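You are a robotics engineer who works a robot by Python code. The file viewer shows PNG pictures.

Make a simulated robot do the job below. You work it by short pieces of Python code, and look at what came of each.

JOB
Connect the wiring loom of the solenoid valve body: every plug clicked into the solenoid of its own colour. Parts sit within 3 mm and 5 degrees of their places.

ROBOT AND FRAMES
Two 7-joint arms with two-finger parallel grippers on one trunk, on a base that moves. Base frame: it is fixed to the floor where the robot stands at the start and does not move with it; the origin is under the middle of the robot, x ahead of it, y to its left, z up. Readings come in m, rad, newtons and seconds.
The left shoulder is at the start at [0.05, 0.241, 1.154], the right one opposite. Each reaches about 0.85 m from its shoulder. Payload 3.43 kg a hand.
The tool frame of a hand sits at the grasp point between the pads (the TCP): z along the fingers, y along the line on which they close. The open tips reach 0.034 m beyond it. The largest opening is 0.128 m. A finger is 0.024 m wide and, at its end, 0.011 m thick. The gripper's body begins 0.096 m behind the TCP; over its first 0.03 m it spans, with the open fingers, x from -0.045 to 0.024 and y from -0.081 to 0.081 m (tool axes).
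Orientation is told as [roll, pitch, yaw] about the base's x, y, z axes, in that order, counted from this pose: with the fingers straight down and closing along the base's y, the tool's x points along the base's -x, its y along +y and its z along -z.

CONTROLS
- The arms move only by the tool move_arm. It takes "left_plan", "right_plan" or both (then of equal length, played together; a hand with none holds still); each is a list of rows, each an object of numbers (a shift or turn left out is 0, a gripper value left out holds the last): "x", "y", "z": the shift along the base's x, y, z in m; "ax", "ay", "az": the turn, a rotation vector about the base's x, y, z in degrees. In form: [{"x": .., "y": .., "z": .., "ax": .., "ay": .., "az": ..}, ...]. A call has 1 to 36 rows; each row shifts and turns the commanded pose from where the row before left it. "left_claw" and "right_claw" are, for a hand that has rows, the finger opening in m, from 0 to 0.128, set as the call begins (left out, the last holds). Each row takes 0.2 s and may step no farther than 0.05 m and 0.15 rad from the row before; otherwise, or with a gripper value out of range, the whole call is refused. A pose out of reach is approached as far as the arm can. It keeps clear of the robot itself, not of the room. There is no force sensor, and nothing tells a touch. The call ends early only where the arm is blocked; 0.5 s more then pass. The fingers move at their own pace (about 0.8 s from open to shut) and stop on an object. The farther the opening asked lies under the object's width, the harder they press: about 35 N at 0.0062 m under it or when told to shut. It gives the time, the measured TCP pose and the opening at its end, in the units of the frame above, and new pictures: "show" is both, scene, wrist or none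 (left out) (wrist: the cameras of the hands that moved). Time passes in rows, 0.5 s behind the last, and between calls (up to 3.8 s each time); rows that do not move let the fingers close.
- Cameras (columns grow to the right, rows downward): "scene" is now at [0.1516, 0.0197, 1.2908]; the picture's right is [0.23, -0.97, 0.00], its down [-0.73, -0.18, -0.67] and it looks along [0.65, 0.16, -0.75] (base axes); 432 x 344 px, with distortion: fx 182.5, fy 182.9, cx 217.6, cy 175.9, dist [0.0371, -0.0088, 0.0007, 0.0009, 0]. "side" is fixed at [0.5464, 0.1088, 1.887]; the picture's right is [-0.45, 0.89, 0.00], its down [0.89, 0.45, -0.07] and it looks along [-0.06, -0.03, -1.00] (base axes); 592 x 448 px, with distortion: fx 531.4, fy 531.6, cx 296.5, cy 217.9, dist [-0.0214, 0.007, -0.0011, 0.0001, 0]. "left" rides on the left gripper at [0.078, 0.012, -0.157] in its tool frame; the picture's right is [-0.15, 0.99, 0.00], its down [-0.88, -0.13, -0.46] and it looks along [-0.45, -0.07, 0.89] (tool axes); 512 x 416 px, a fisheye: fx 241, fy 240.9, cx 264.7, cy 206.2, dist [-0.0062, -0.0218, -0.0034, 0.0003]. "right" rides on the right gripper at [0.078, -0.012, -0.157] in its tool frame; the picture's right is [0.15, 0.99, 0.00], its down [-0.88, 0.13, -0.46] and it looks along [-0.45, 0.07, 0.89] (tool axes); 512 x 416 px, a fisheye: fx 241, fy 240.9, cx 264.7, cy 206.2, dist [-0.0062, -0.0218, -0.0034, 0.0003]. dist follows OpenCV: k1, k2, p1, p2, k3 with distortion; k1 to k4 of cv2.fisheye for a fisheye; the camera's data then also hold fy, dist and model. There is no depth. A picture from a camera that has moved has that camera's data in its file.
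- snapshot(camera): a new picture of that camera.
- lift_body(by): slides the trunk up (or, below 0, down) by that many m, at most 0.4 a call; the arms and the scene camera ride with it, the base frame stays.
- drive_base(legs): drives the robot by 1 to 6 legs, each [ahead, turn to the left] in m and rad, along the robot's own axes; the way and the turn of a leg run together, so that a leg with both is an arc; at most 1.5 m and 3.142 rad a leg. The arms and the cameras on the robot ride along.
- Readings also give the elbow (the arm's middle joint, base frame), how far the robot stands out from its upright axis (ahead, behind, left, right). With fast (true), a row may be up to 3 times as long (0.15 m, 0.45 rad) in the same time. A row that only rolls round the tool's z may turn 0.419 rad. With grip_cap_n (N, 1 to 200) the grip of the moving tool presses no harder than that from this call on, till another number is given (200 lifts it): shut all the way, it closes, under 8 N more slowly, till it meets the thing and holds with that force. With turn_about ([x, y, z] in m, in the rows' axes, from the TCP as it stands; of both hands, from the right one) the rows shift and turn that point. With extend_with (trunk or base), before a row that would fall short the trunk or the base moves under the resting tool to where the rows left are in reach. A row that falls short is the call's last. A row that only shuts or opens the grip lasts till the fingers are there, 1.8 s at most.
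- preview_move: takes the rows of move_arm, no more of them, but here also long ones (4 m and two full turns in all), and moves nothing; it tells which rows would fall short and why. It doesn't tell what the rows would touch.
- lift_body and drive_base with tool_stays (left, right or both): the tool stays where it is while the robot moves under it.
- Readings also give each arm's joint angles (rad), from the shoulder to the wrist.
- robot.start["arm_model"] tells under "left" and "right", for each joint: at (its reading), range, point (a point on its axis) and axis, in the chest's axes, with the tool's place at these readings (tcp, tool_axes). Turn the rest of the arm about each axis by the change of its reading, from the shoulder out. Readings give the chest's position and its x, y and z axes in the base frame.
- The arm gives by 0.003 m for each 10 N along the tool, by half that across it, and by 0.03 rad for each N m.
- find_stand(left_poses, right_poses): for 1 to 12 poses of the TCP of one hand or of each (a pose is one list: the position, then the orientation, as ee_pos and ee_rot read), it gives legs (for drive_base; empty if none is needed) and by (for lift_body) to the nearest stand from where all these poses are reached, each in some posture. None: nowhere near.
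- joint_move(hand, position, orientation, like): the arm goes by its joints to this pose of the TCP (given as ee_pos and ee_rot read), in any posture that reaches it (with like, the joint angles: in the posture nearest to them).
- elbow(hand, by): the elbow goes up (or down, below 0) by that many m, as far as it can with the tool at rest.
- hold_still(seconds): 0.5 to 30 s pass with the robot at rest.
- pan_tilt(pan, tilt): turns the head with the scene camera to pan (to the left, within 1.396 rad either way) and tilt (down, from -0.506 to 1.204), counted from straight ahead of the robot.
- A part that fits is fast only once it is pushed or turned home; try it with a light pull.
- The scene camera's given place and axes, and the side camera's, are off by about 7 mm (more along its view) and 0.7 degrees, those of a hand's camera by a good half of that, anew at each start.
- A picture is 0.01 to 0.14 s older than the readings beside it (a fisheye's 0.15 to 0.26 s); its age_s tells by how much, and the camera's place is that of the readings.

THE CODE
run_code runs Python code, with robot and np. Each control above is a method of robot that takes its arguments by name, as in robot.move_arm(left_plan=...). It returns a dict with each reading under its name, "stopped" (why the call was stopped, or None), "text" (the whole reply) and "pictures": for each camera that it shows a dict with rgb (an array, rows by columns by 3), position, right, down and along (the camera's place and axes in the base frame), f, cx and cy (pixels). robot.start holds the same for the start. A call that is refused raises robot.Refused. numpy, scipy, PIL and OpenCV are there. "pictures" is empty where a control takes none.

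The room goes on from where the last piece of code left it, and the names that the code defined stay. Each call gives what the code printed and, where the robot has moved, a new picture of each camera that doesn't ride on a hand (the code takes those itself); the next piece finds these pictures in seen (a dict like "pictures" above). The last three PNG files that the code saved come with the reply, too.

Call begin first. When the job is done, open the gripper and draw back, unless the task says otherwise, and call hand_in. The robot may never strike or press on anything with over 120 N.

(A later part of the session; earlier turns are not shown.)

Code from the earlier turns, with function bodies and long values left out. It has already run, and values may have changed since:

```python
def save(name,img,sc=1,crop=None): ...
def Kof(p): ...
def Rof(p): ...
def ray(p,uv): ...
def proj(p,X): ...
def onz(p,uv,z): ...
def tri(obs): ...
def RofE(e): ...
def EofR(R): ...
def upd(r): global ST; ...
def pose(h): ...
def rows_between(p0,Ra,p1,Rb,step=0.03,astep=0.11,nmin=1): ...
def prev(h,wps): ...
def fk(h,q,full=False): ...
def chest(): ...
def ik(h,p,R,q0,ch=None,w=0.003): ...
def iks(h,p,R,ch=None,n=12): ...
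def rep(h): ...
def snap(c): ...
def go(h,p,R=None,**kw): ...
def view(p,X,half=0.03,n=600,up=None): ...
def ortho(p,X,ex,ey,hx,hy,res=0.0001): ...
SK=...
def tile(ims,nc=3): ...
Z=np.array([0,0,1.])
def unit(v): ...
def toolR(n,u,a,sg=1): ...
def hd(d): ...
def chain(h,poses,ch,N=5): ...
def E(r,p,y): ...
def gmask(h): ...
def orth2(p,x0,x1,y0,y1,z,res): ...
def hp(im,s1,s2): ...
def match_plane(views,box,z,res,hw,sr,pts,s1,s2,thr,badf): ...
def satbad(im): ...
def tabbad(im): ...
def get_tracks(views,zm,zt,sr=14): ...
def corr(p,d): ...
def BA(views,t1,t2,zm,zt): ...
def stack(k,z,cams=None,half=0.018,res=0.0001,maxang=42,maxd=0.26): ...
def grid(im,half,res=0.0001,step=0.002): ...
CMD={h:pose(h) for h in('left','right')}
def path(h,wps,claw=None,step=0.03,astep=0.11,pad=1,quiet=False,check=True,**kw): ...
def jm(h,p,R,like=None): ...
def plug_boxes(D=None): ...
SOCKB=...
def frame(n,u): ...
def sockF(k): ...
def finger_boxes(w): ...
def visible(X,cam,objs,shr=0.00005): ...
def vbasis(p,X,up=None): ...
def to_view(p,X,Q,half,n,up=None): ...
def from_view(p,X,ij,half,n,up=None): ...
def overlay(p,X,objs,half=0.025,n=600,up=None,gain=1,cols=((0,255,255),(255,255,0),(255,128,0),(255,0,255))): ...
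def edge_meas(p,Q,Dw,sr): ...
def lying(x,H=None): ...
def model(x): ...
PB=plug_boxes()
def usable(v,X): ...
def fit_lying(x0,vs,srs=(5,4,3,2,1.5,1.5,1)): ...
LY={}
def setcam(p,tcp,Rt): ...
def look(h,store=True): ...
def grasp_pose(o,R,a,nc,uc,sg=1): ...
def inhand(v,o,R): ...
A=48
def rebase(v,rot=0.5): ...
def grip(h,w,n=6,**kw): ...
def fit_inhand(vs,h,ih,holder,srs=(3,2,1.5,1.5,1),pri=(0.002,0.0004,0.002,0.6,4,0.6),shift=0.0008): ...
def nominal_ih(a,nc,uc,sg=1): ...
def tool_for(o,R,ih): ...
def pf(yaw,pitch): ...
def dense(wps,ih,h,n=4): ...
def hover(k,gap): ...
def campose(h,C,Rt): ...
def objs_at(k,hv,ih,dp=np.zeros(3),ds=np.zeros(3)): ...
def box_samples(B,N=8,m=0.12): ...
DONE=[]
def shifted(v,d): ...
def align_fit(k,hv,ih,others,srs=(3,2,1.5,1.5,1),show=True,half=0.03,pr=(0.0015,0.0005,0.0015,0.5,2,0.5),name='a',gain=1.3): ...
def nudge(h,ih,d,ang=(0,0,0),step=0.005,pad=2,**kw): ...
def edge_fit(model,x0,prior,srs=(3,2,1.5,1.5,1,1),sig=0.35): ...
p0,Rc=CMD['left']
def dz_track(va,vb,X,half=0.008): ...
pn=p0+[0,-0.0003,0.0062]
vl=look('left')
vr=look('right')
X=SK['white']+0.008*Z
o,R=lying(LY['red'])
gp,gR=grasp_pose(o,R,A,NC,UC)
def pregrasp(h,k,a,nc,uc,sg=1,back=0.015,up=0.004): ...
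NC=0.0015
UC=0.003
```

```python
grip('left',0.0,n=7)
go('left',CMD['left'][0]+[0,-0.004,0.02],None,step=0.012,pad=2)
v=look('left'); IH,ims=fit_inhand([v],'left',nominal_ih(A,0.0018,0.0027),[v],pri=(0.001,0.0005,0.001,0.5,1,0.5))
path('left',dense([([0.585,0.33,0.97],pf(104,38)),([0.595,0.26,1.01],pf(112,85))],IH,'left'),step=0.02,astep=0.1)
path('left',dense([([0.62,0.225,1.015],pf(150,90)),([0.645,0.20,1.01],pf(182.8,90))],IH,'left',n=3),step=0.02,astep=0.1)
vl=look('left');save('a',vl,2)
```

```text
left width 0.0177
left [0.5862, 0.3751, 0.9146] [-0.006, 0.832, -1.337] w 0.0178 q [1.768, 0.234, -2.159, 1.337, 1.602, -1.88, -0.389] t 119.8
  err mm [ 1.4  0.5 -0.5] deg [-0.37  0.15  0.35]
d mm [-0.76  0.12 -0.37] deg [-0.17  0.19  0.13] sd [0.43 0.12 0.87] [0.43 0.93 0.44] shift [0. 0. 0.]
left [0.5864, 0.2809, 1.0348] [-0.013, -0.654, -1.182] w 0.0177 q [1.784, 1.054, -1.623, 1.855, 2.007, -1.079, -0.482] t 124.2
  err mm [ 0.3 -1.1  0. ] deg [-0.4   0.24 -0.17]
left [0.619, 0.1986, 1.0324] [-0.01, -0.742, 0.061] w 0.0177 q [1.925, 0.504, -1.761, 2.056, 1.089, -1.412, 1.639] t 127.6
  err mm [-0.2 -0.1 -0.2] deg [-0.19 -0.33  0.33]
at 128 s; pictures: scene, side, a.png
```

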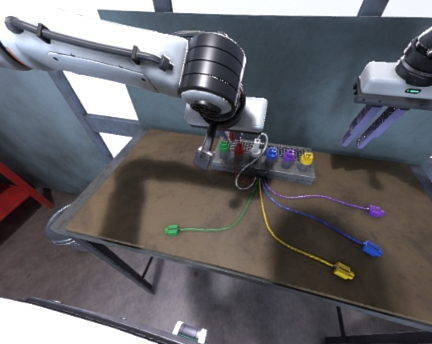

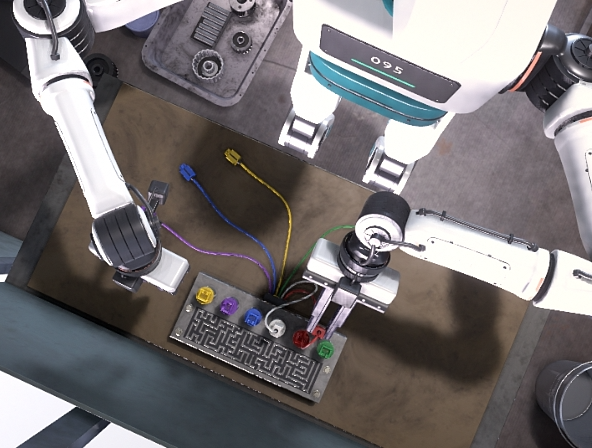

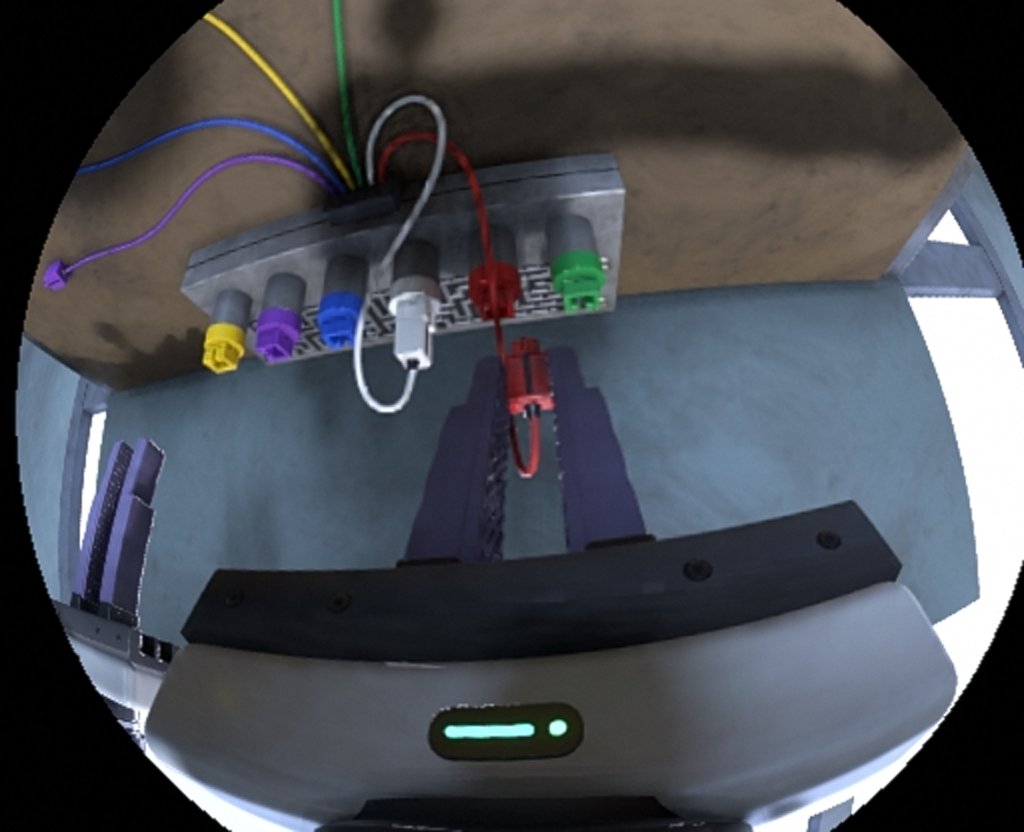

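```python
path('left',dense([hover('red',0.03),hover('red',0.010)],IH,'left',n=2),step=0.012,pad=2)
op,oR=campose('right',[0.655,0.02,1.10],E(15,-8,0)); print(op)
path('right',[([0.72,-0.03,1.03],E(5,-8,0)),(op+[0,0,0.03],oR),(op,oR)],pad=2)
vl=look('left');vr=look('right'); save('b',np.hstack([vl['rgb'],vr['rgb']]),1.4)
IH2,e,ang=align_fit('red',vl,IH,[vr],pr=(0.001,0.0004,0.001,0.4,1.5,0.4))
```

```text
left [0.6522, 0.182, 1.0001] [-0.011, -0.741, 0.057] w 0.0177 q [1.838, 0.431, -1.792, 1.922, 1.007, -1.353, 1.614] t 129.3
  err mm [-0.  -2.5 -1.4] deg [-0.23 -0.28  0.06]
[0.7507 0.0712 0.9646]
right [0.7524, 0.07, 0.9657] [0.267, -0.143, 0.003] w 0.0202 q [1.63, 0.194, -1.546, 0.846, -1.433, 1.361, -2.478] t 131.6
  err mm [ 1.7 -1.2  1.1] deg [ 0.3  -0.19  0.21]
ih d [1.64 0.08 0.42] [ 0.08 -1.23 -0.09] cam shifts [0.1 0.6 0.1 0.  0.5 0.9]
nose tip - rim centre (base mm) [-0.04 -1.19  8.29] tilt deg [-0.33 -1.51  0.07]
at 132 s; pictures: scene, side, b.png, a.png
```

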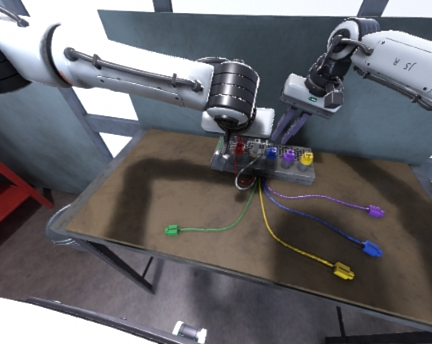

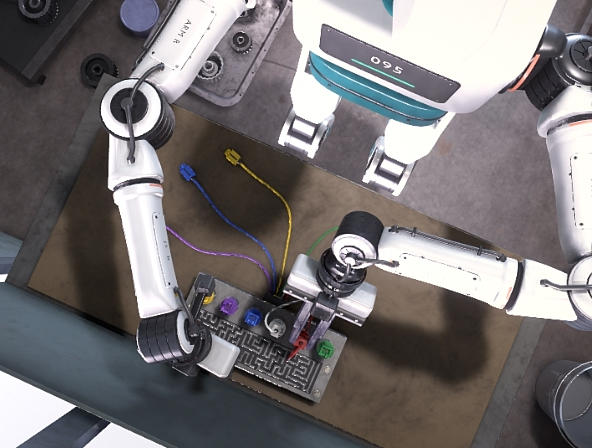

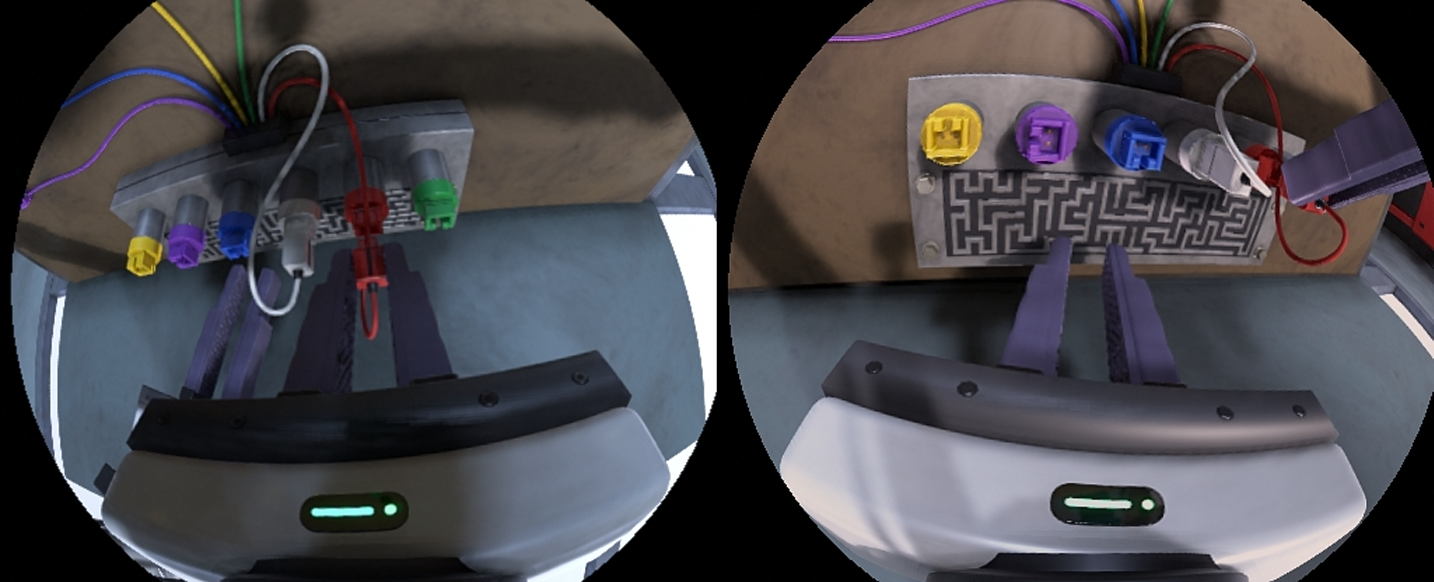

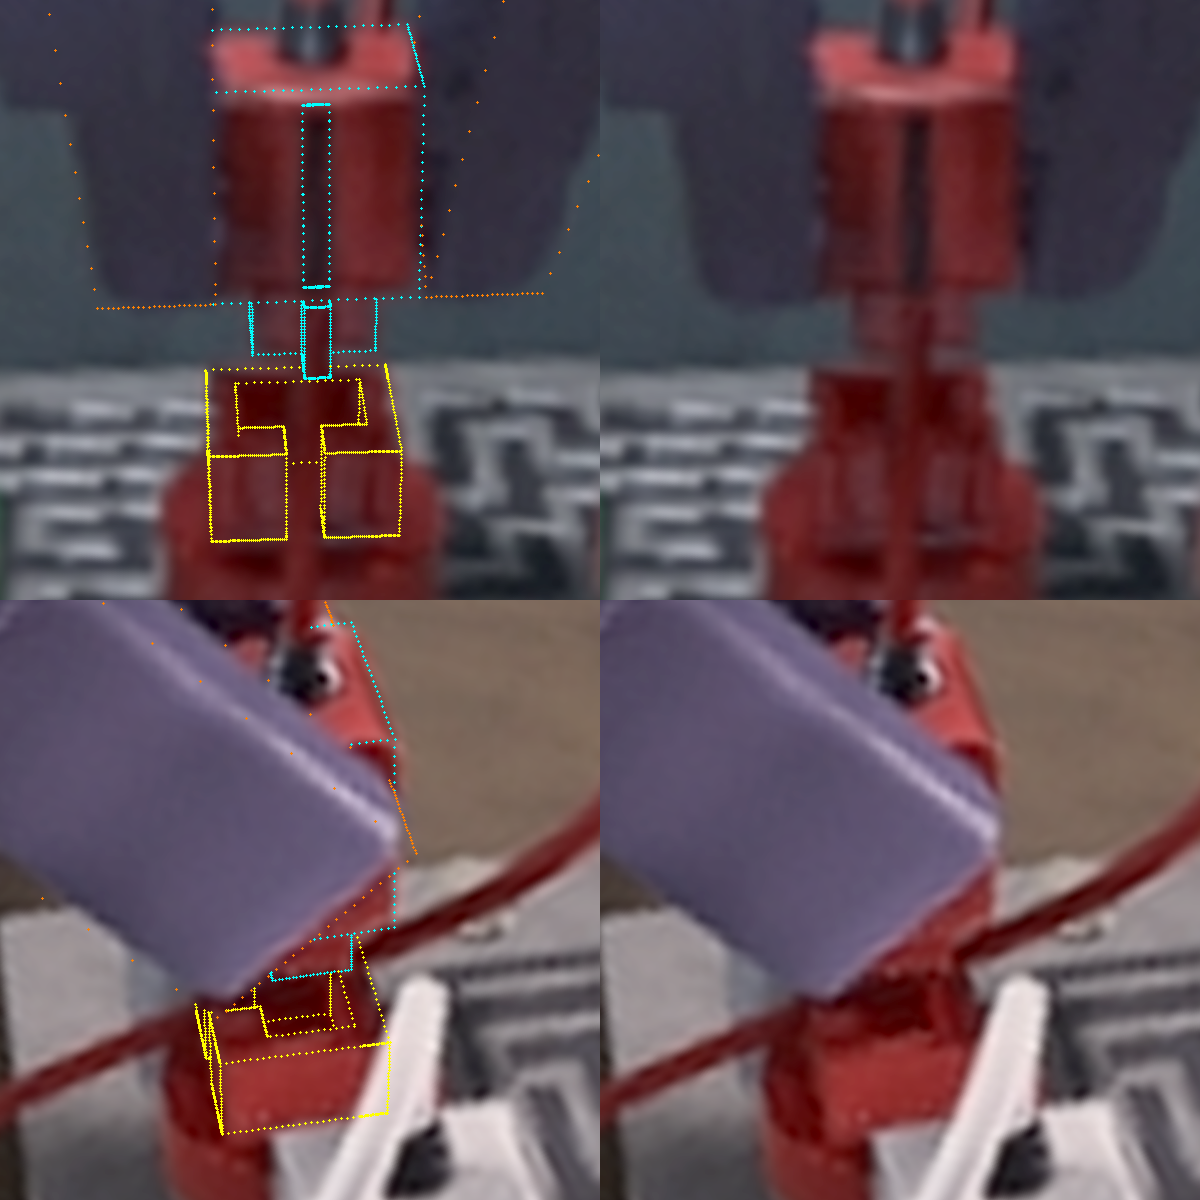

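```python
IH=IH2
o,R=hover('red',0.024)
path('left',dense([(o,R),(o+[0,-0.006,0],pf(182.8-35,90))],IH,'left',n=2),step=0.01,astep=0.08,pad=2)
vl=look('left');vr=look('right')
X=SK['red']+[0,0,0.015]
def two(X,half=0.07,n=700,gain=1.3,name='a'): save(name,np.hstack([overlay(v,X,[],half,n,up=Z,gain=gain) for v in(vl,vr)]))
two(X)
```

```text
left [0.6575, 0.1925, 1.0161] [-0.006, -0.719, -0.563] w 0.0177 q [1.819, 0.714, -1.751, 1.911, 1.283, -0.911, 0.744] t 134.1
  err mm [ 0.2 -0.2 -1.3] deg [-0.26 -0.11 -0.25]
at 134 s; pictures: scene, side, a.png
```

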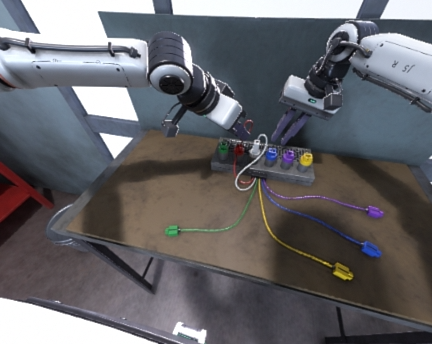

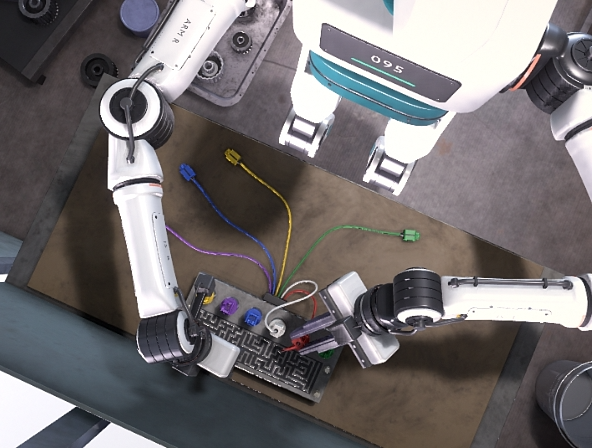

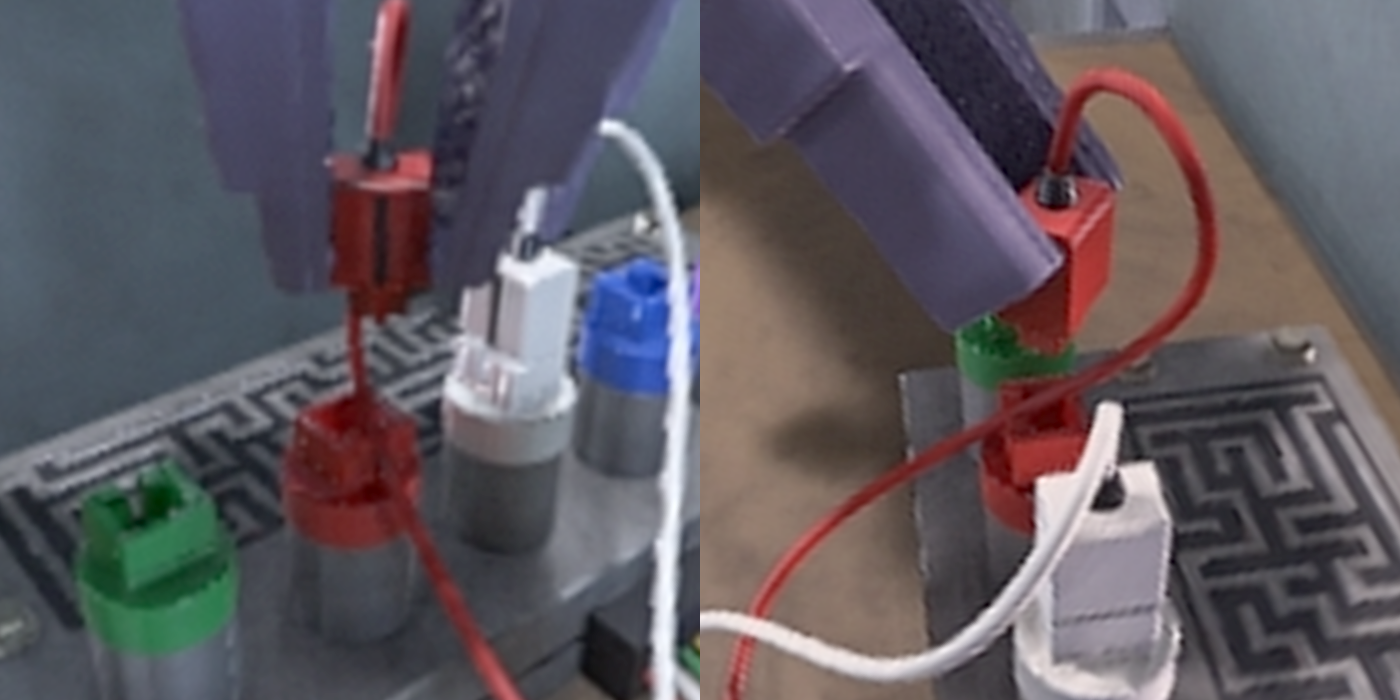

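```python
def curve3(va,ptsa,vb,ptsb,X,half,n=700):
    pb=np.array(ptsb,float); t=np.linspace(0,len(pb)-1,200); pb=np.c_[np.interp(t,range(len(pb)),pb[:,0]),np.interp(t,range(len(pb)),pb[:,1])]
    db=ray(vb,[from_view(vb,X,q,half,n,Z) for q in pb]); out=[]
    for q in ptsa:
        da=ray(va,from_view(va,X,q,half,n,Z)); nn=np.cross(da,vb['position']-va['position']); nn/=np.linalg.norm(nn)
        j=np.abs(db@nn).argmin(); Y,res=tri([(va,proj(va,va['position']+da)),(vb,proj(vb,vb['position']+db[j]))]); out.append(Y); print(q,((Y-SK['red'])*1e3).round(1),res)
curve3(vr,[(490,310),(420,358),(340,400),(270,437),(200,475),(120,540)],vl,[(352,280),(355,320),(360,385),(375,440),(400,500),(440,580),(480,650),(515,700)],X,0.07)
two(SK['red'],0.03,gain=1.8)
```

```text
(490, 310) [ 21.3 -10.2  23.9] [array([-2.9, -7.6]), array([5. , 4.7])]
(420, 358) [12.4 -9.4 19. ] [array([-0. , -0.1]), array([0., 0.])]
(340, 400) [-2.2 -2.   3.5] [array([-0., -0.]), array([0., 0.])]
(270, 437) [-16.8   0.9  -7.7] [array([0. , 0.1]), array([-0.1, -0. ])]
(200, 475) [-32.6   2.  -18.3] [array([-0., -0.]), array([0., 0.])]
(120, 540) [-51.7  -0.4 -33.9] [array([0., 0.]), array([-0.1, -0. ])]
at 134 s; pictures: a.png
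```

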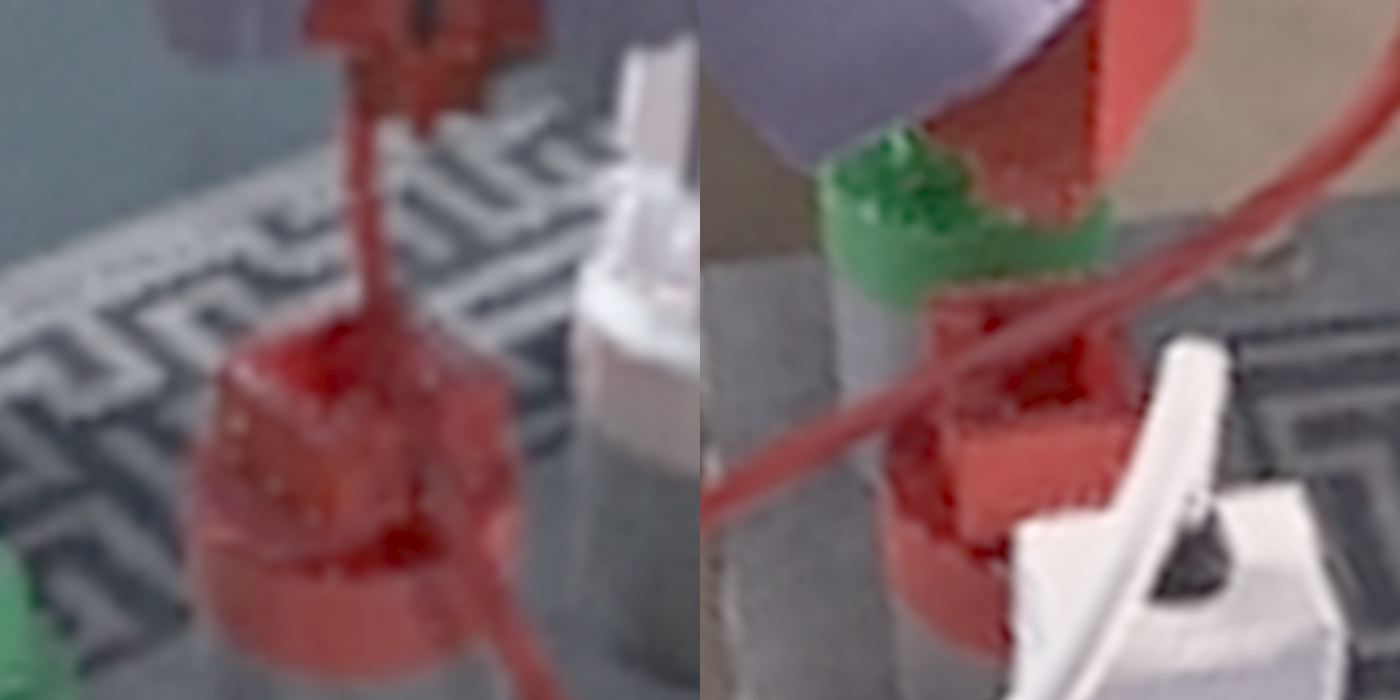

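```python
o,R=hover('red',0.05); Ry=pf(182.8-35,90)
path('left',dense([(o+[-0.005,0,0],Ry)],IH,'left',n=2),step=0.01,pad=2)
vl=look('left');vr=look('right'); two(X,name='b')
path('left',dense([(o+[-0.04,-0.008,-0.005],Ry),(hover('red',0.006)[0]+[-0.035,-0.010,0],Ry)],IH,'left',n=2),step=0.01,pad=2)
vl=look('left');vr=look('right'); two(X)
```

```text
left [0.6521, 0.1991, 1.0416] [-0.009, -0.718, -0.563] w 0.0177 q [1.861, 0.738, -1.716, 1.923, 1.349, -0.955, 0.71] t 135.4
  err mm [-0.2  0.4 -1.8] deg [-0.34  0.01 -0.36]
left [0.6221, 0.1897, 0.9993] [-0.009, -0.718, -0.563] w 0.0177 q [1.798, 0.752, -1.765, 2.054, 1.166, -0.932, 0.881] t 137.5
  err mm [-0.2  1.  -0.1] deg [-0.34  0.01 -0.36]
at 138 s; pictures: scene, side, b.png, a.png
```

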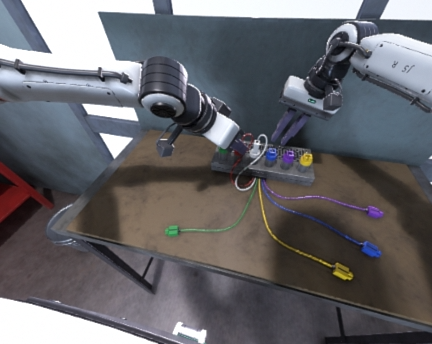

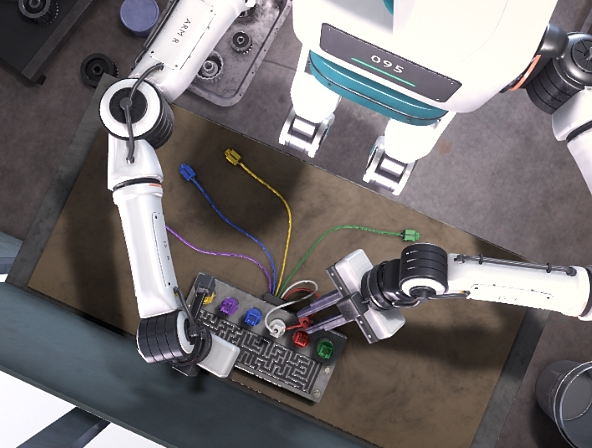

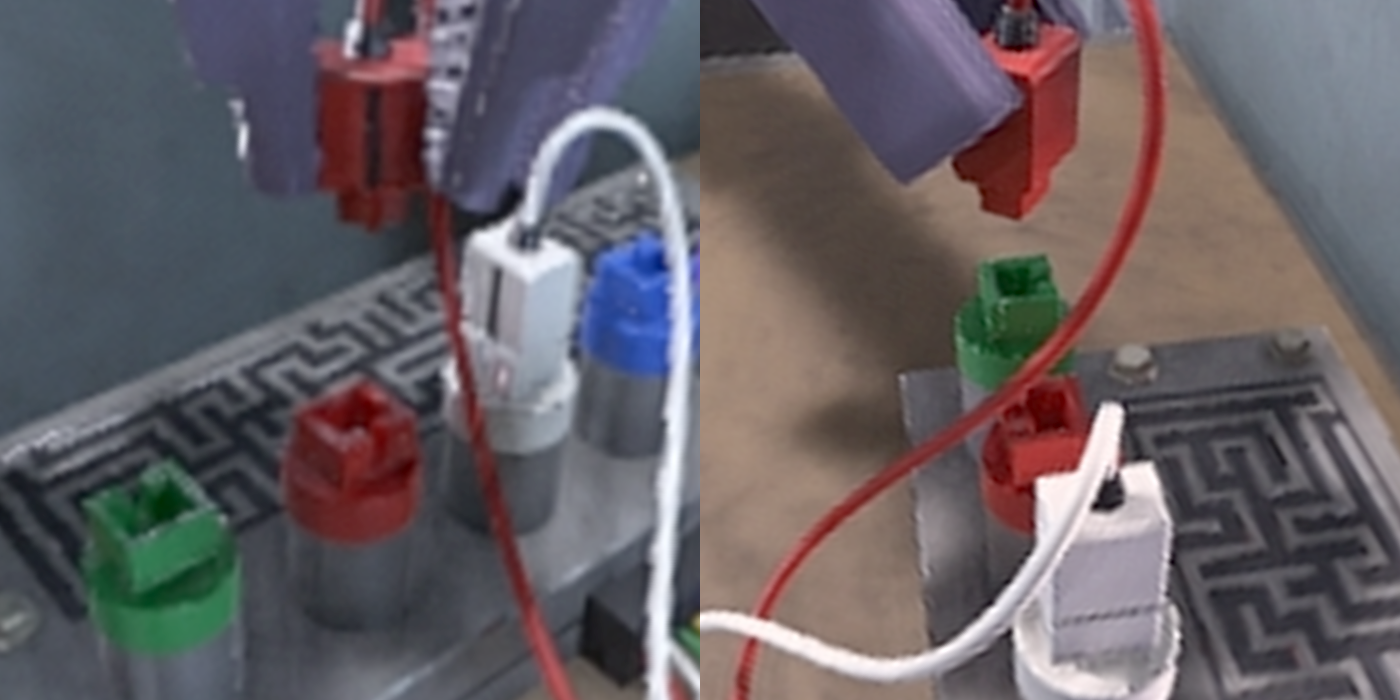

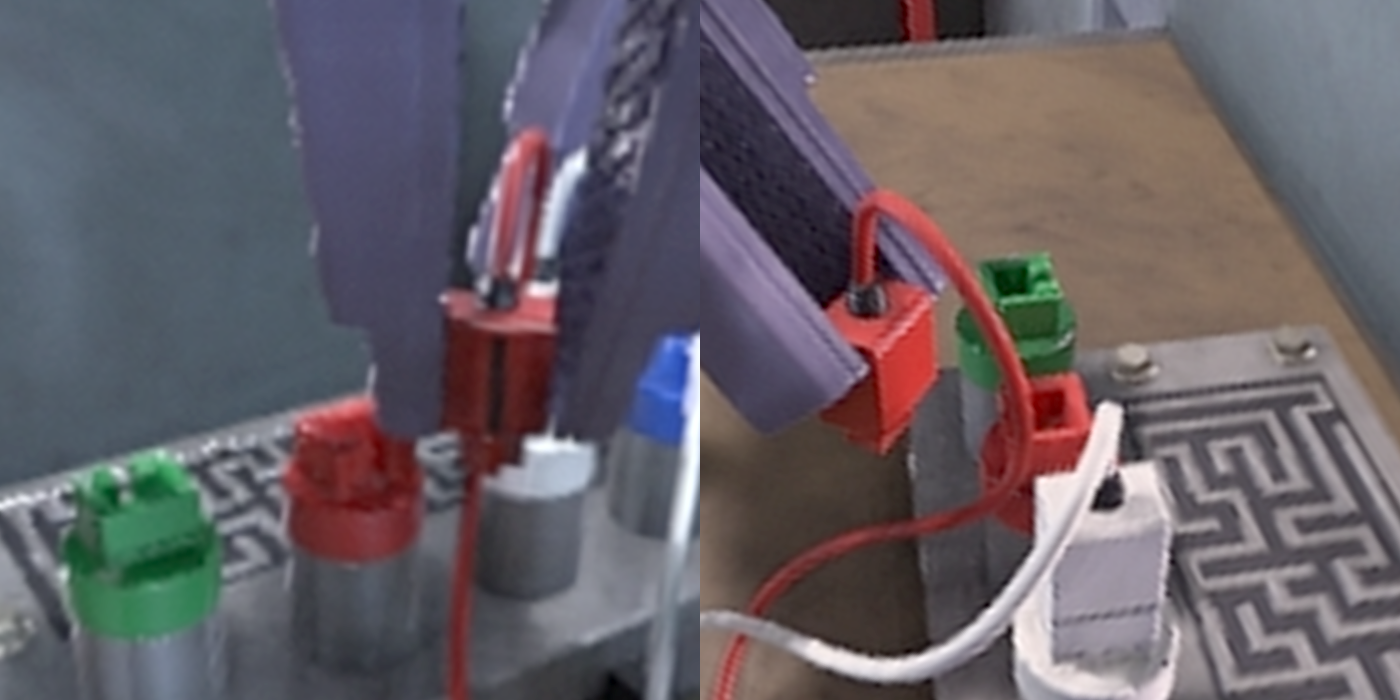

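```python
o,R=hover('red',0.006)
path('left',dense([(o+[-0.012,-0.008,0],Ry),(o+[0,-0.002,0],Ry)],IH,'left',n=2),step=0.006,pad=1)
vl=look('left');vr=look('right'); two(X,name='b')
path('left',dense([(o,R)],IH,'left',n=4),step=0.006,astep=0.08,pad=2)
vl=look('left');vr=look('right'); two(X,name='c')
IH2,e,ang=align_fit('red',vl,IH,[vr],pr=(0.001,0.0004,0.001,0.4,1.5,0.4))
```

```text
left [0.657, 0.1971, 1.0] [-0.009, -0.718, -0.563] w 0.0177 q [1.806, 0.723, -1.784, 1.922, 1.246, -0.878, 0.764] t 139.6
  err mm [-0.3  0.4  0.6] deg [-0.34  0.01 -0.36]
left [0.654, 0.1842, 0.9991] [-0.006, -0.715, 0.05] w 0.0177 q [1.822, 0.433, -1.775, 1.899, 1.03, -1.356, 1.578] t 141.7
  err mm [ 0.3 -0.3 -0.3] deg [-0.16 -0.01 -0.13]
ih d [ 0.84 -0.02 -0.  ] [ 0.13 -1.52 -0.19] cam shifts [ 0.3 -0.4  0.3  0.  -0.1 -0.3]
nose tip - rim centre (base mm) [ 0.47 -0.91  5.62] tilt deg [-0.25 -1.54 -0.03]
at 142 s; pictures: scene, side, b.png, c.png, a.png
```

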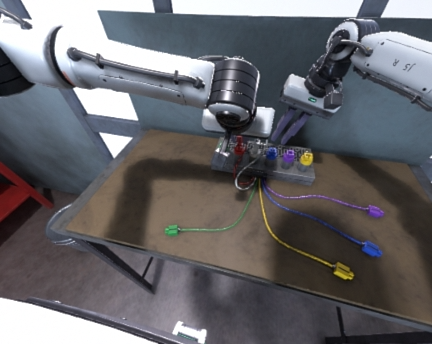

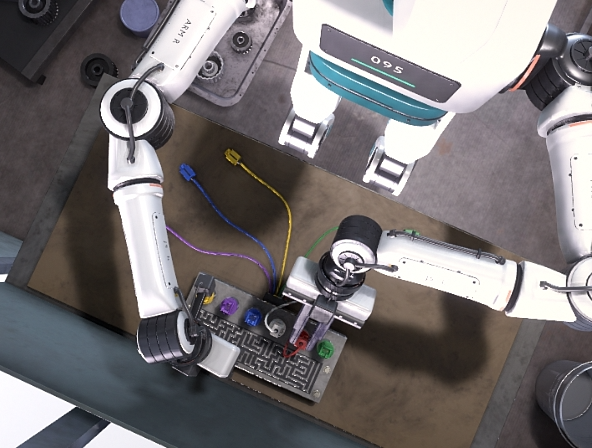

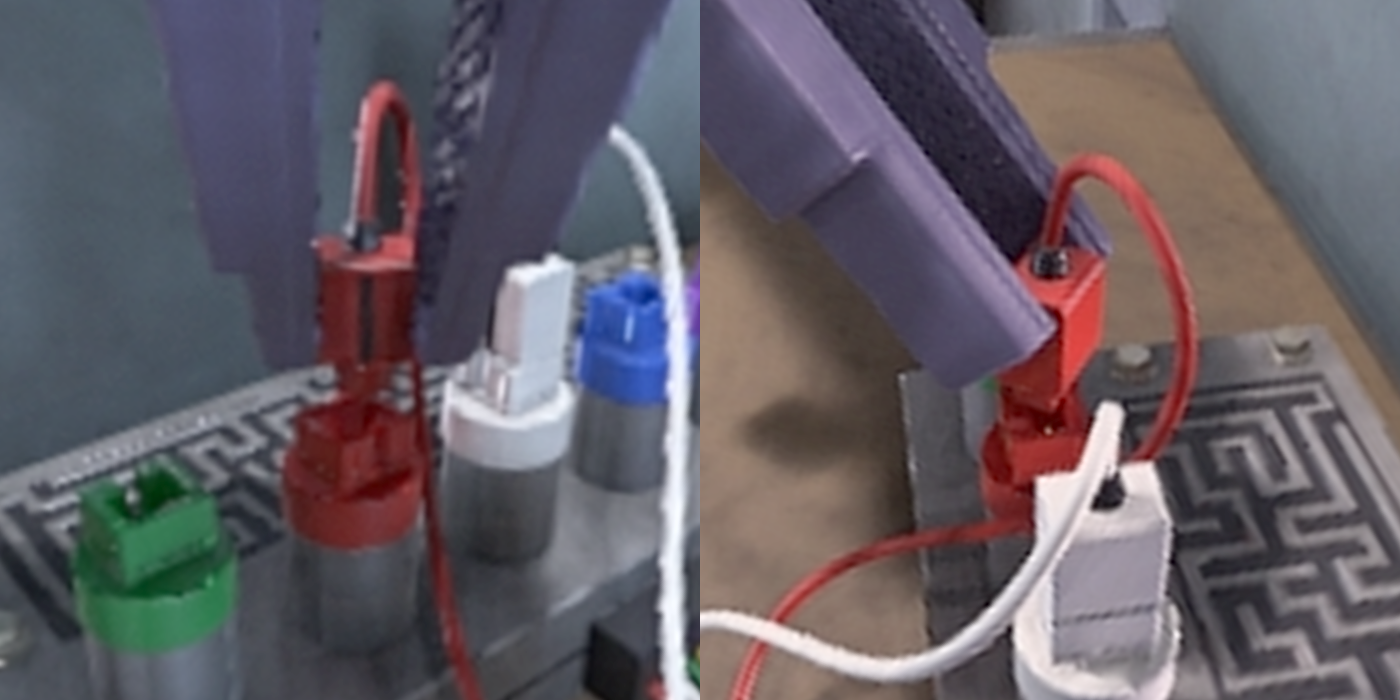

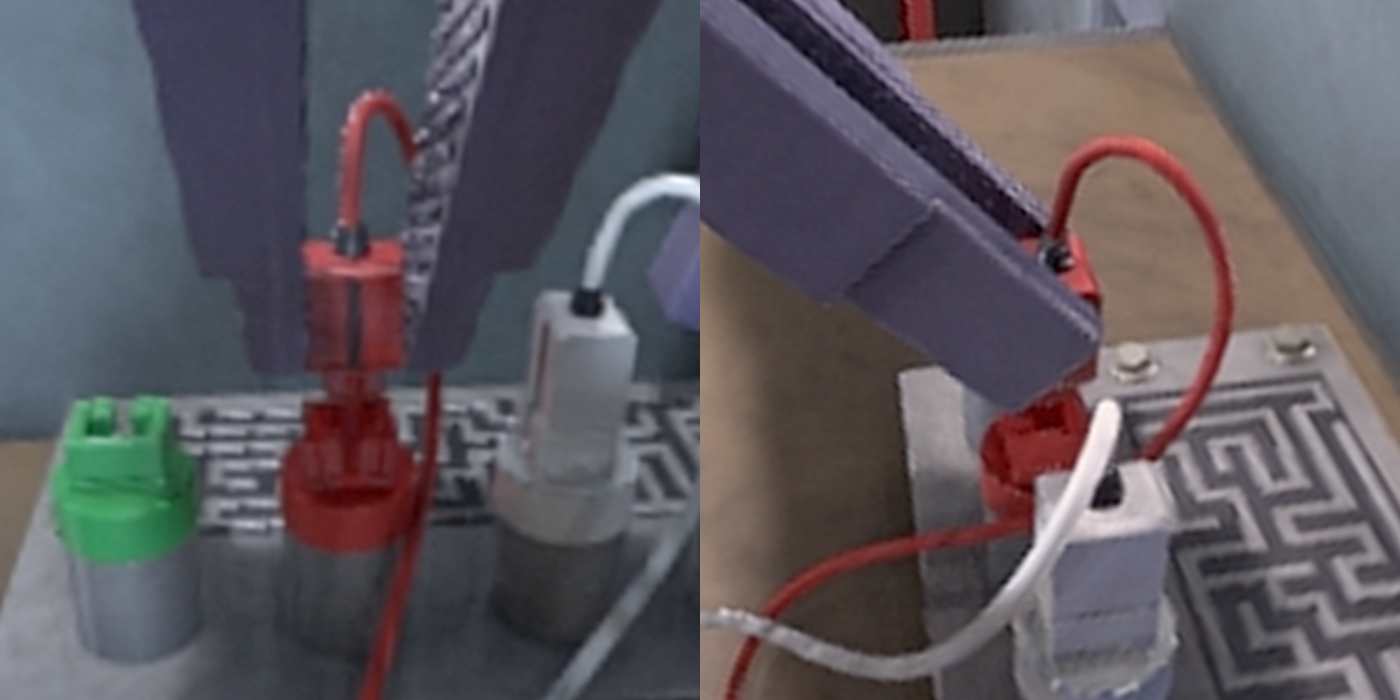

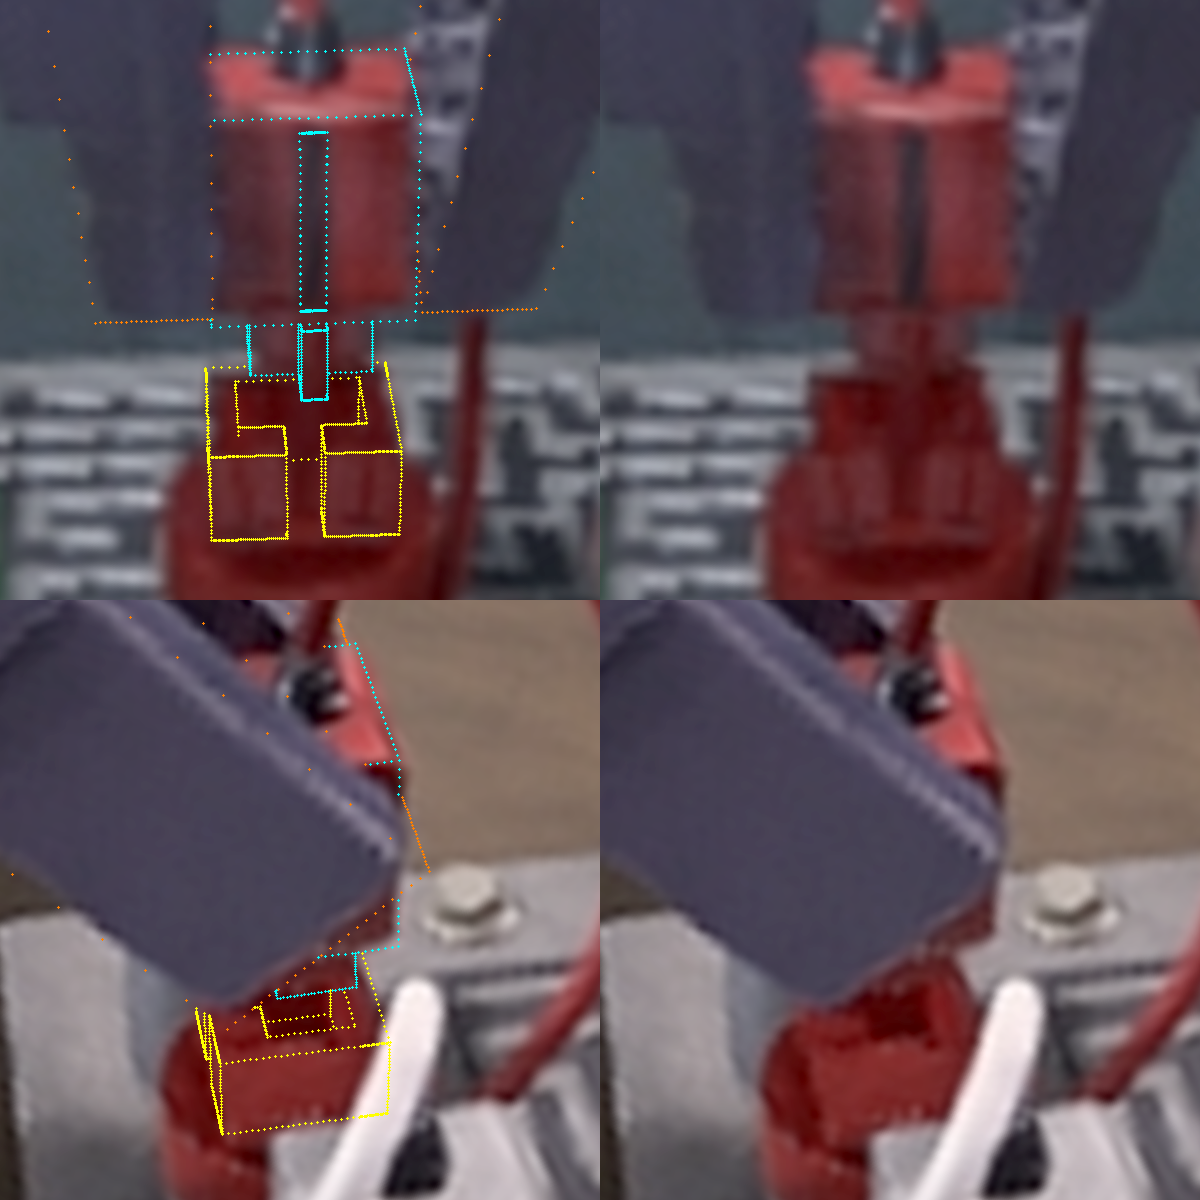

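```python
IH=(IH[0],nominal_ih(A+0.4,0,0)[1])
IH,e,ang=align_fit('red',vl,IH,[vr],pr=(0.0007,0.0003,0.0007,0.3,0.3,0.3))
nudge('left',IH,-e*[0.8,0.8,1]+[0,0,0.002],-0.8*ang)
vl=look('left');vr=look('right')
IH,e,ang=align_fit('red',vl,IH,[vr],pr=(0.0005,0.0003,0.0005,0.3,0.3,0.3),gain=1.7)
```

```text
ih d [ 0.72 -0.03 -0.08] [ 0.09 -0.05 -0.12] cam shifts [ 0.1 -0.4  0.4  0.1 -0.1 -0.2]
nose tip - rim centre (base mm) [-0.36 -0.99  5.85] tilt deg [-0.38  0.57 -0.1 ]
left [0.6539, 0.1855, 0.9942] [-0.002, -0.724, 0.047] w 0.0177 q [1.815, 0.433, -1.784, 1.906, 1.009, -1.354, 1.59] t 142.4
  err mm [ 0.3  0.5 -1.2] deg [-0.27 -0.06 -0.23]
ih d [ 0.29 -0.02  0.38] [ 0.08 -0.15 -0.07] cam shifts [ 1.   0.7  1.   0.4 -0.9 -0.7]
nose tip - rim centre (base mm) [1.22 0.46 1.71] tilt deg [-0.38 -0.1  -0.15]
at 142 s; pictures: scene, side, a.png
```

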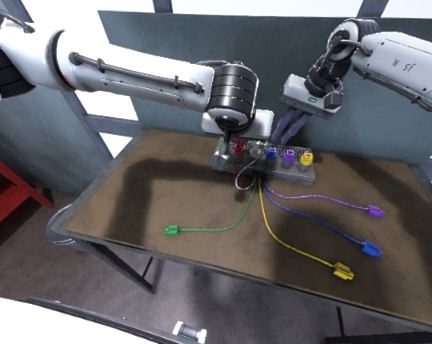

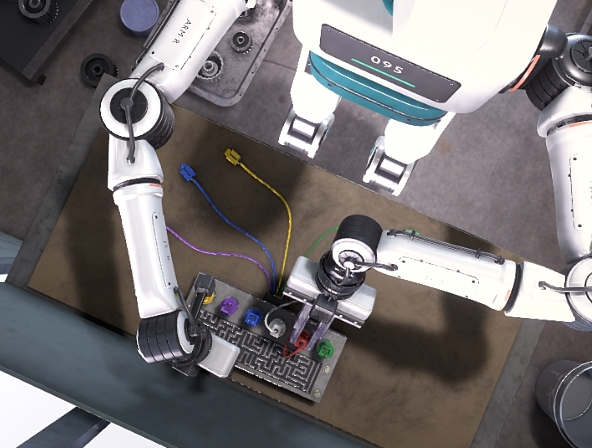

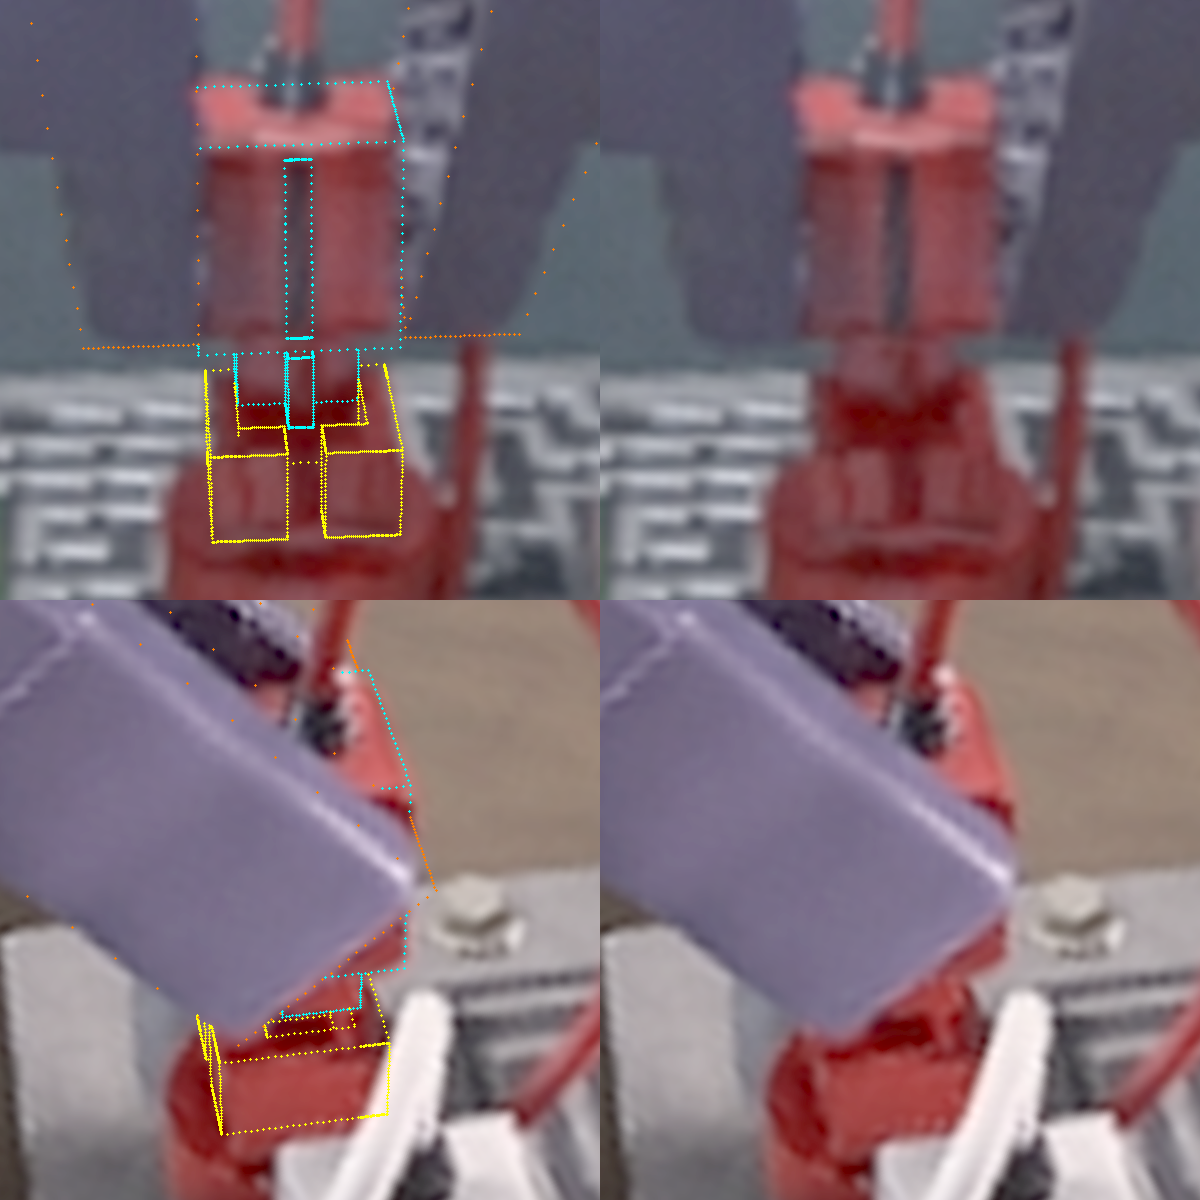

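```python
nudge('left',IH,[-0.001,-0.0004,-0.0003])
vl=look('left');vr=look('right')
IH2,e,ang=align_fit('red',vl,IH,[vr],pr=(0.0004,0.0003,0.0004,0.3,0.3,0.3),gain=1.5)
```

```text
left [0.6542, 0.1846, 0.995] [-0.002, -0.724, 0.047] w 0.0177 q [1.815, 0.433, -1.784, 1.909, 1.009, -1.356, 1.592] t 143.1
  err mm [ 1.6  0.  -0.1] deg [-0.27 -0.06 -0.23]
ih d [ 0.32 -0.02  0.19] [ 0.13 -0.08 -0.04] cam shifts [-0.2 -0.3 -0.9  0.4 -1.1 -0.8]
nose tip - rim centre (base mm) [ 0.14 -0.34  0.34] tilt deg [-0.46 -0.2  -0.19]
at 143 s; pictures: scene, side, a.png
```

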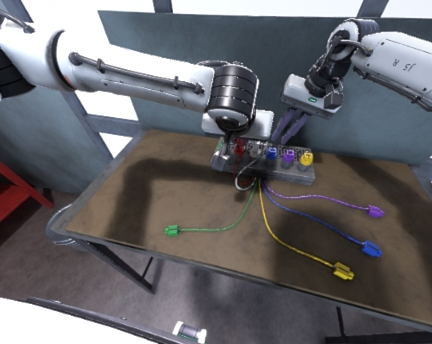

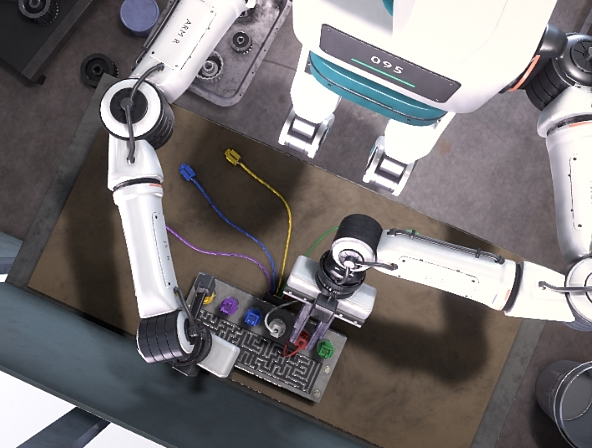

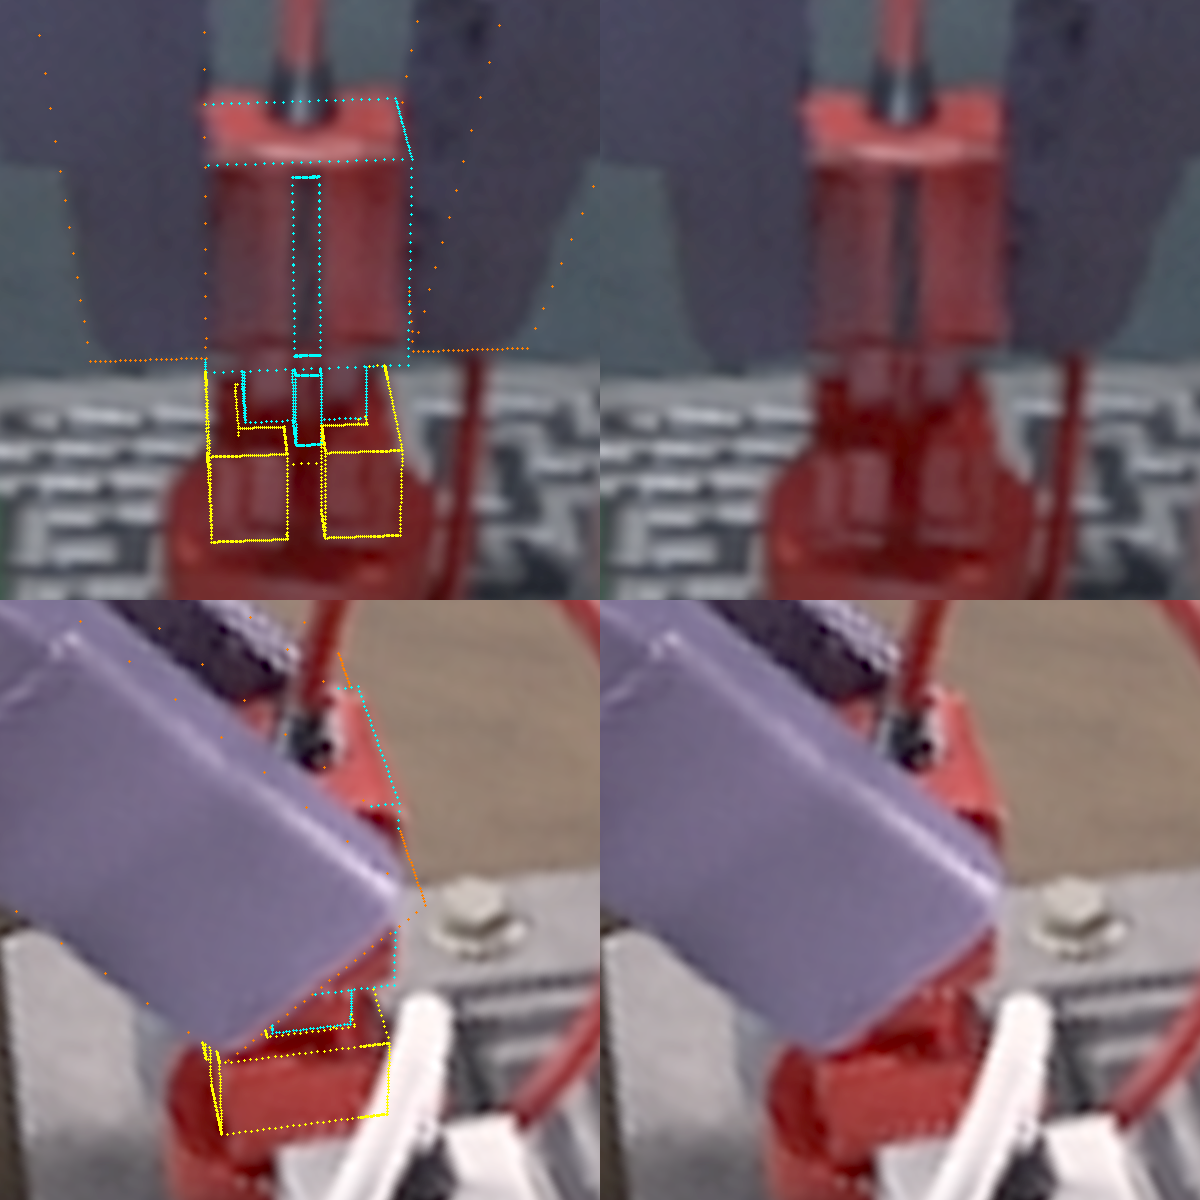

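```python
def other(h): return 'right' if h=='left' else 'left'
def push(h,k,ih,e,hv,maxlag=0.0105,comp=0.25):
    p0,Rc=CMD[h]; p0=p0-np.r_[e[:2]*0.7,0]; z0=hv['tcp'][2]; f=unit(np.r_[Rc[:2,2],0]); dn=0;lag=0; gap=e[2]
    for i in range(9):
        dn+=0.003 if lag<0.007 else 0.002
        go(h,p0-dn*Z+f*comp*max(0,lag+(0.001 if i else 0)),Rc,step=0.0015,pad=2,quiet=True)
        v=look(h); adv=z0-v['tcp'][2]; lag=dn-adv
        print('cmd %.1f depth %.1f lag %.1f'%(dn*1e3,(adv-gap)*1e3,lag*1e3),((v['tcp']-hv['tcp'])[:2]*1e3).round(1))
        if lag>maxlag or (adv-gap>0.0068 and lag>0.007): break
    return p0,f
p0,f=push('left','red',IH,e+[0,0,0.0006],vl)
vl=look('left');vr=look('right')
IH2,e,ang=align_fit('red',vl,IH,[vr],pr=(0.0007,0.0003,0.0007,0.3,1,0.3),gain=1.5)
```

```text
cmd 3.0 depth 1.8 lag 0.3 [-1.  -0.5]
cmd 6.0 depth 2.7 lag 2.4 [-1.7 -0.1]
cmd 9.0 depth 3.9 lag 4.2 [-1.1 -0.4]
cmd 12.0 depth 4.1 lag 6.9 [-1.4  0.2]
cmd 15.0 depth 9.3 lag 4.8 [-0.7 -0.6]
cmd 18.0 depth 9.6 lag 7.5 [-1.1  0.4]
ih d [ 0.13  0.04 -0.03] [-0.   -0.58 -0.01] cam shifts [ 0.9 -0.7 -0.3 -0.6 -0.1  0. ]
nose tip - rim centre (base mm) [ 1.03 -0.12 -8.9 ] tilt deg [-0.2  -1.66  0.02]
at 150 s; pictures: scene, side, a.png
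```

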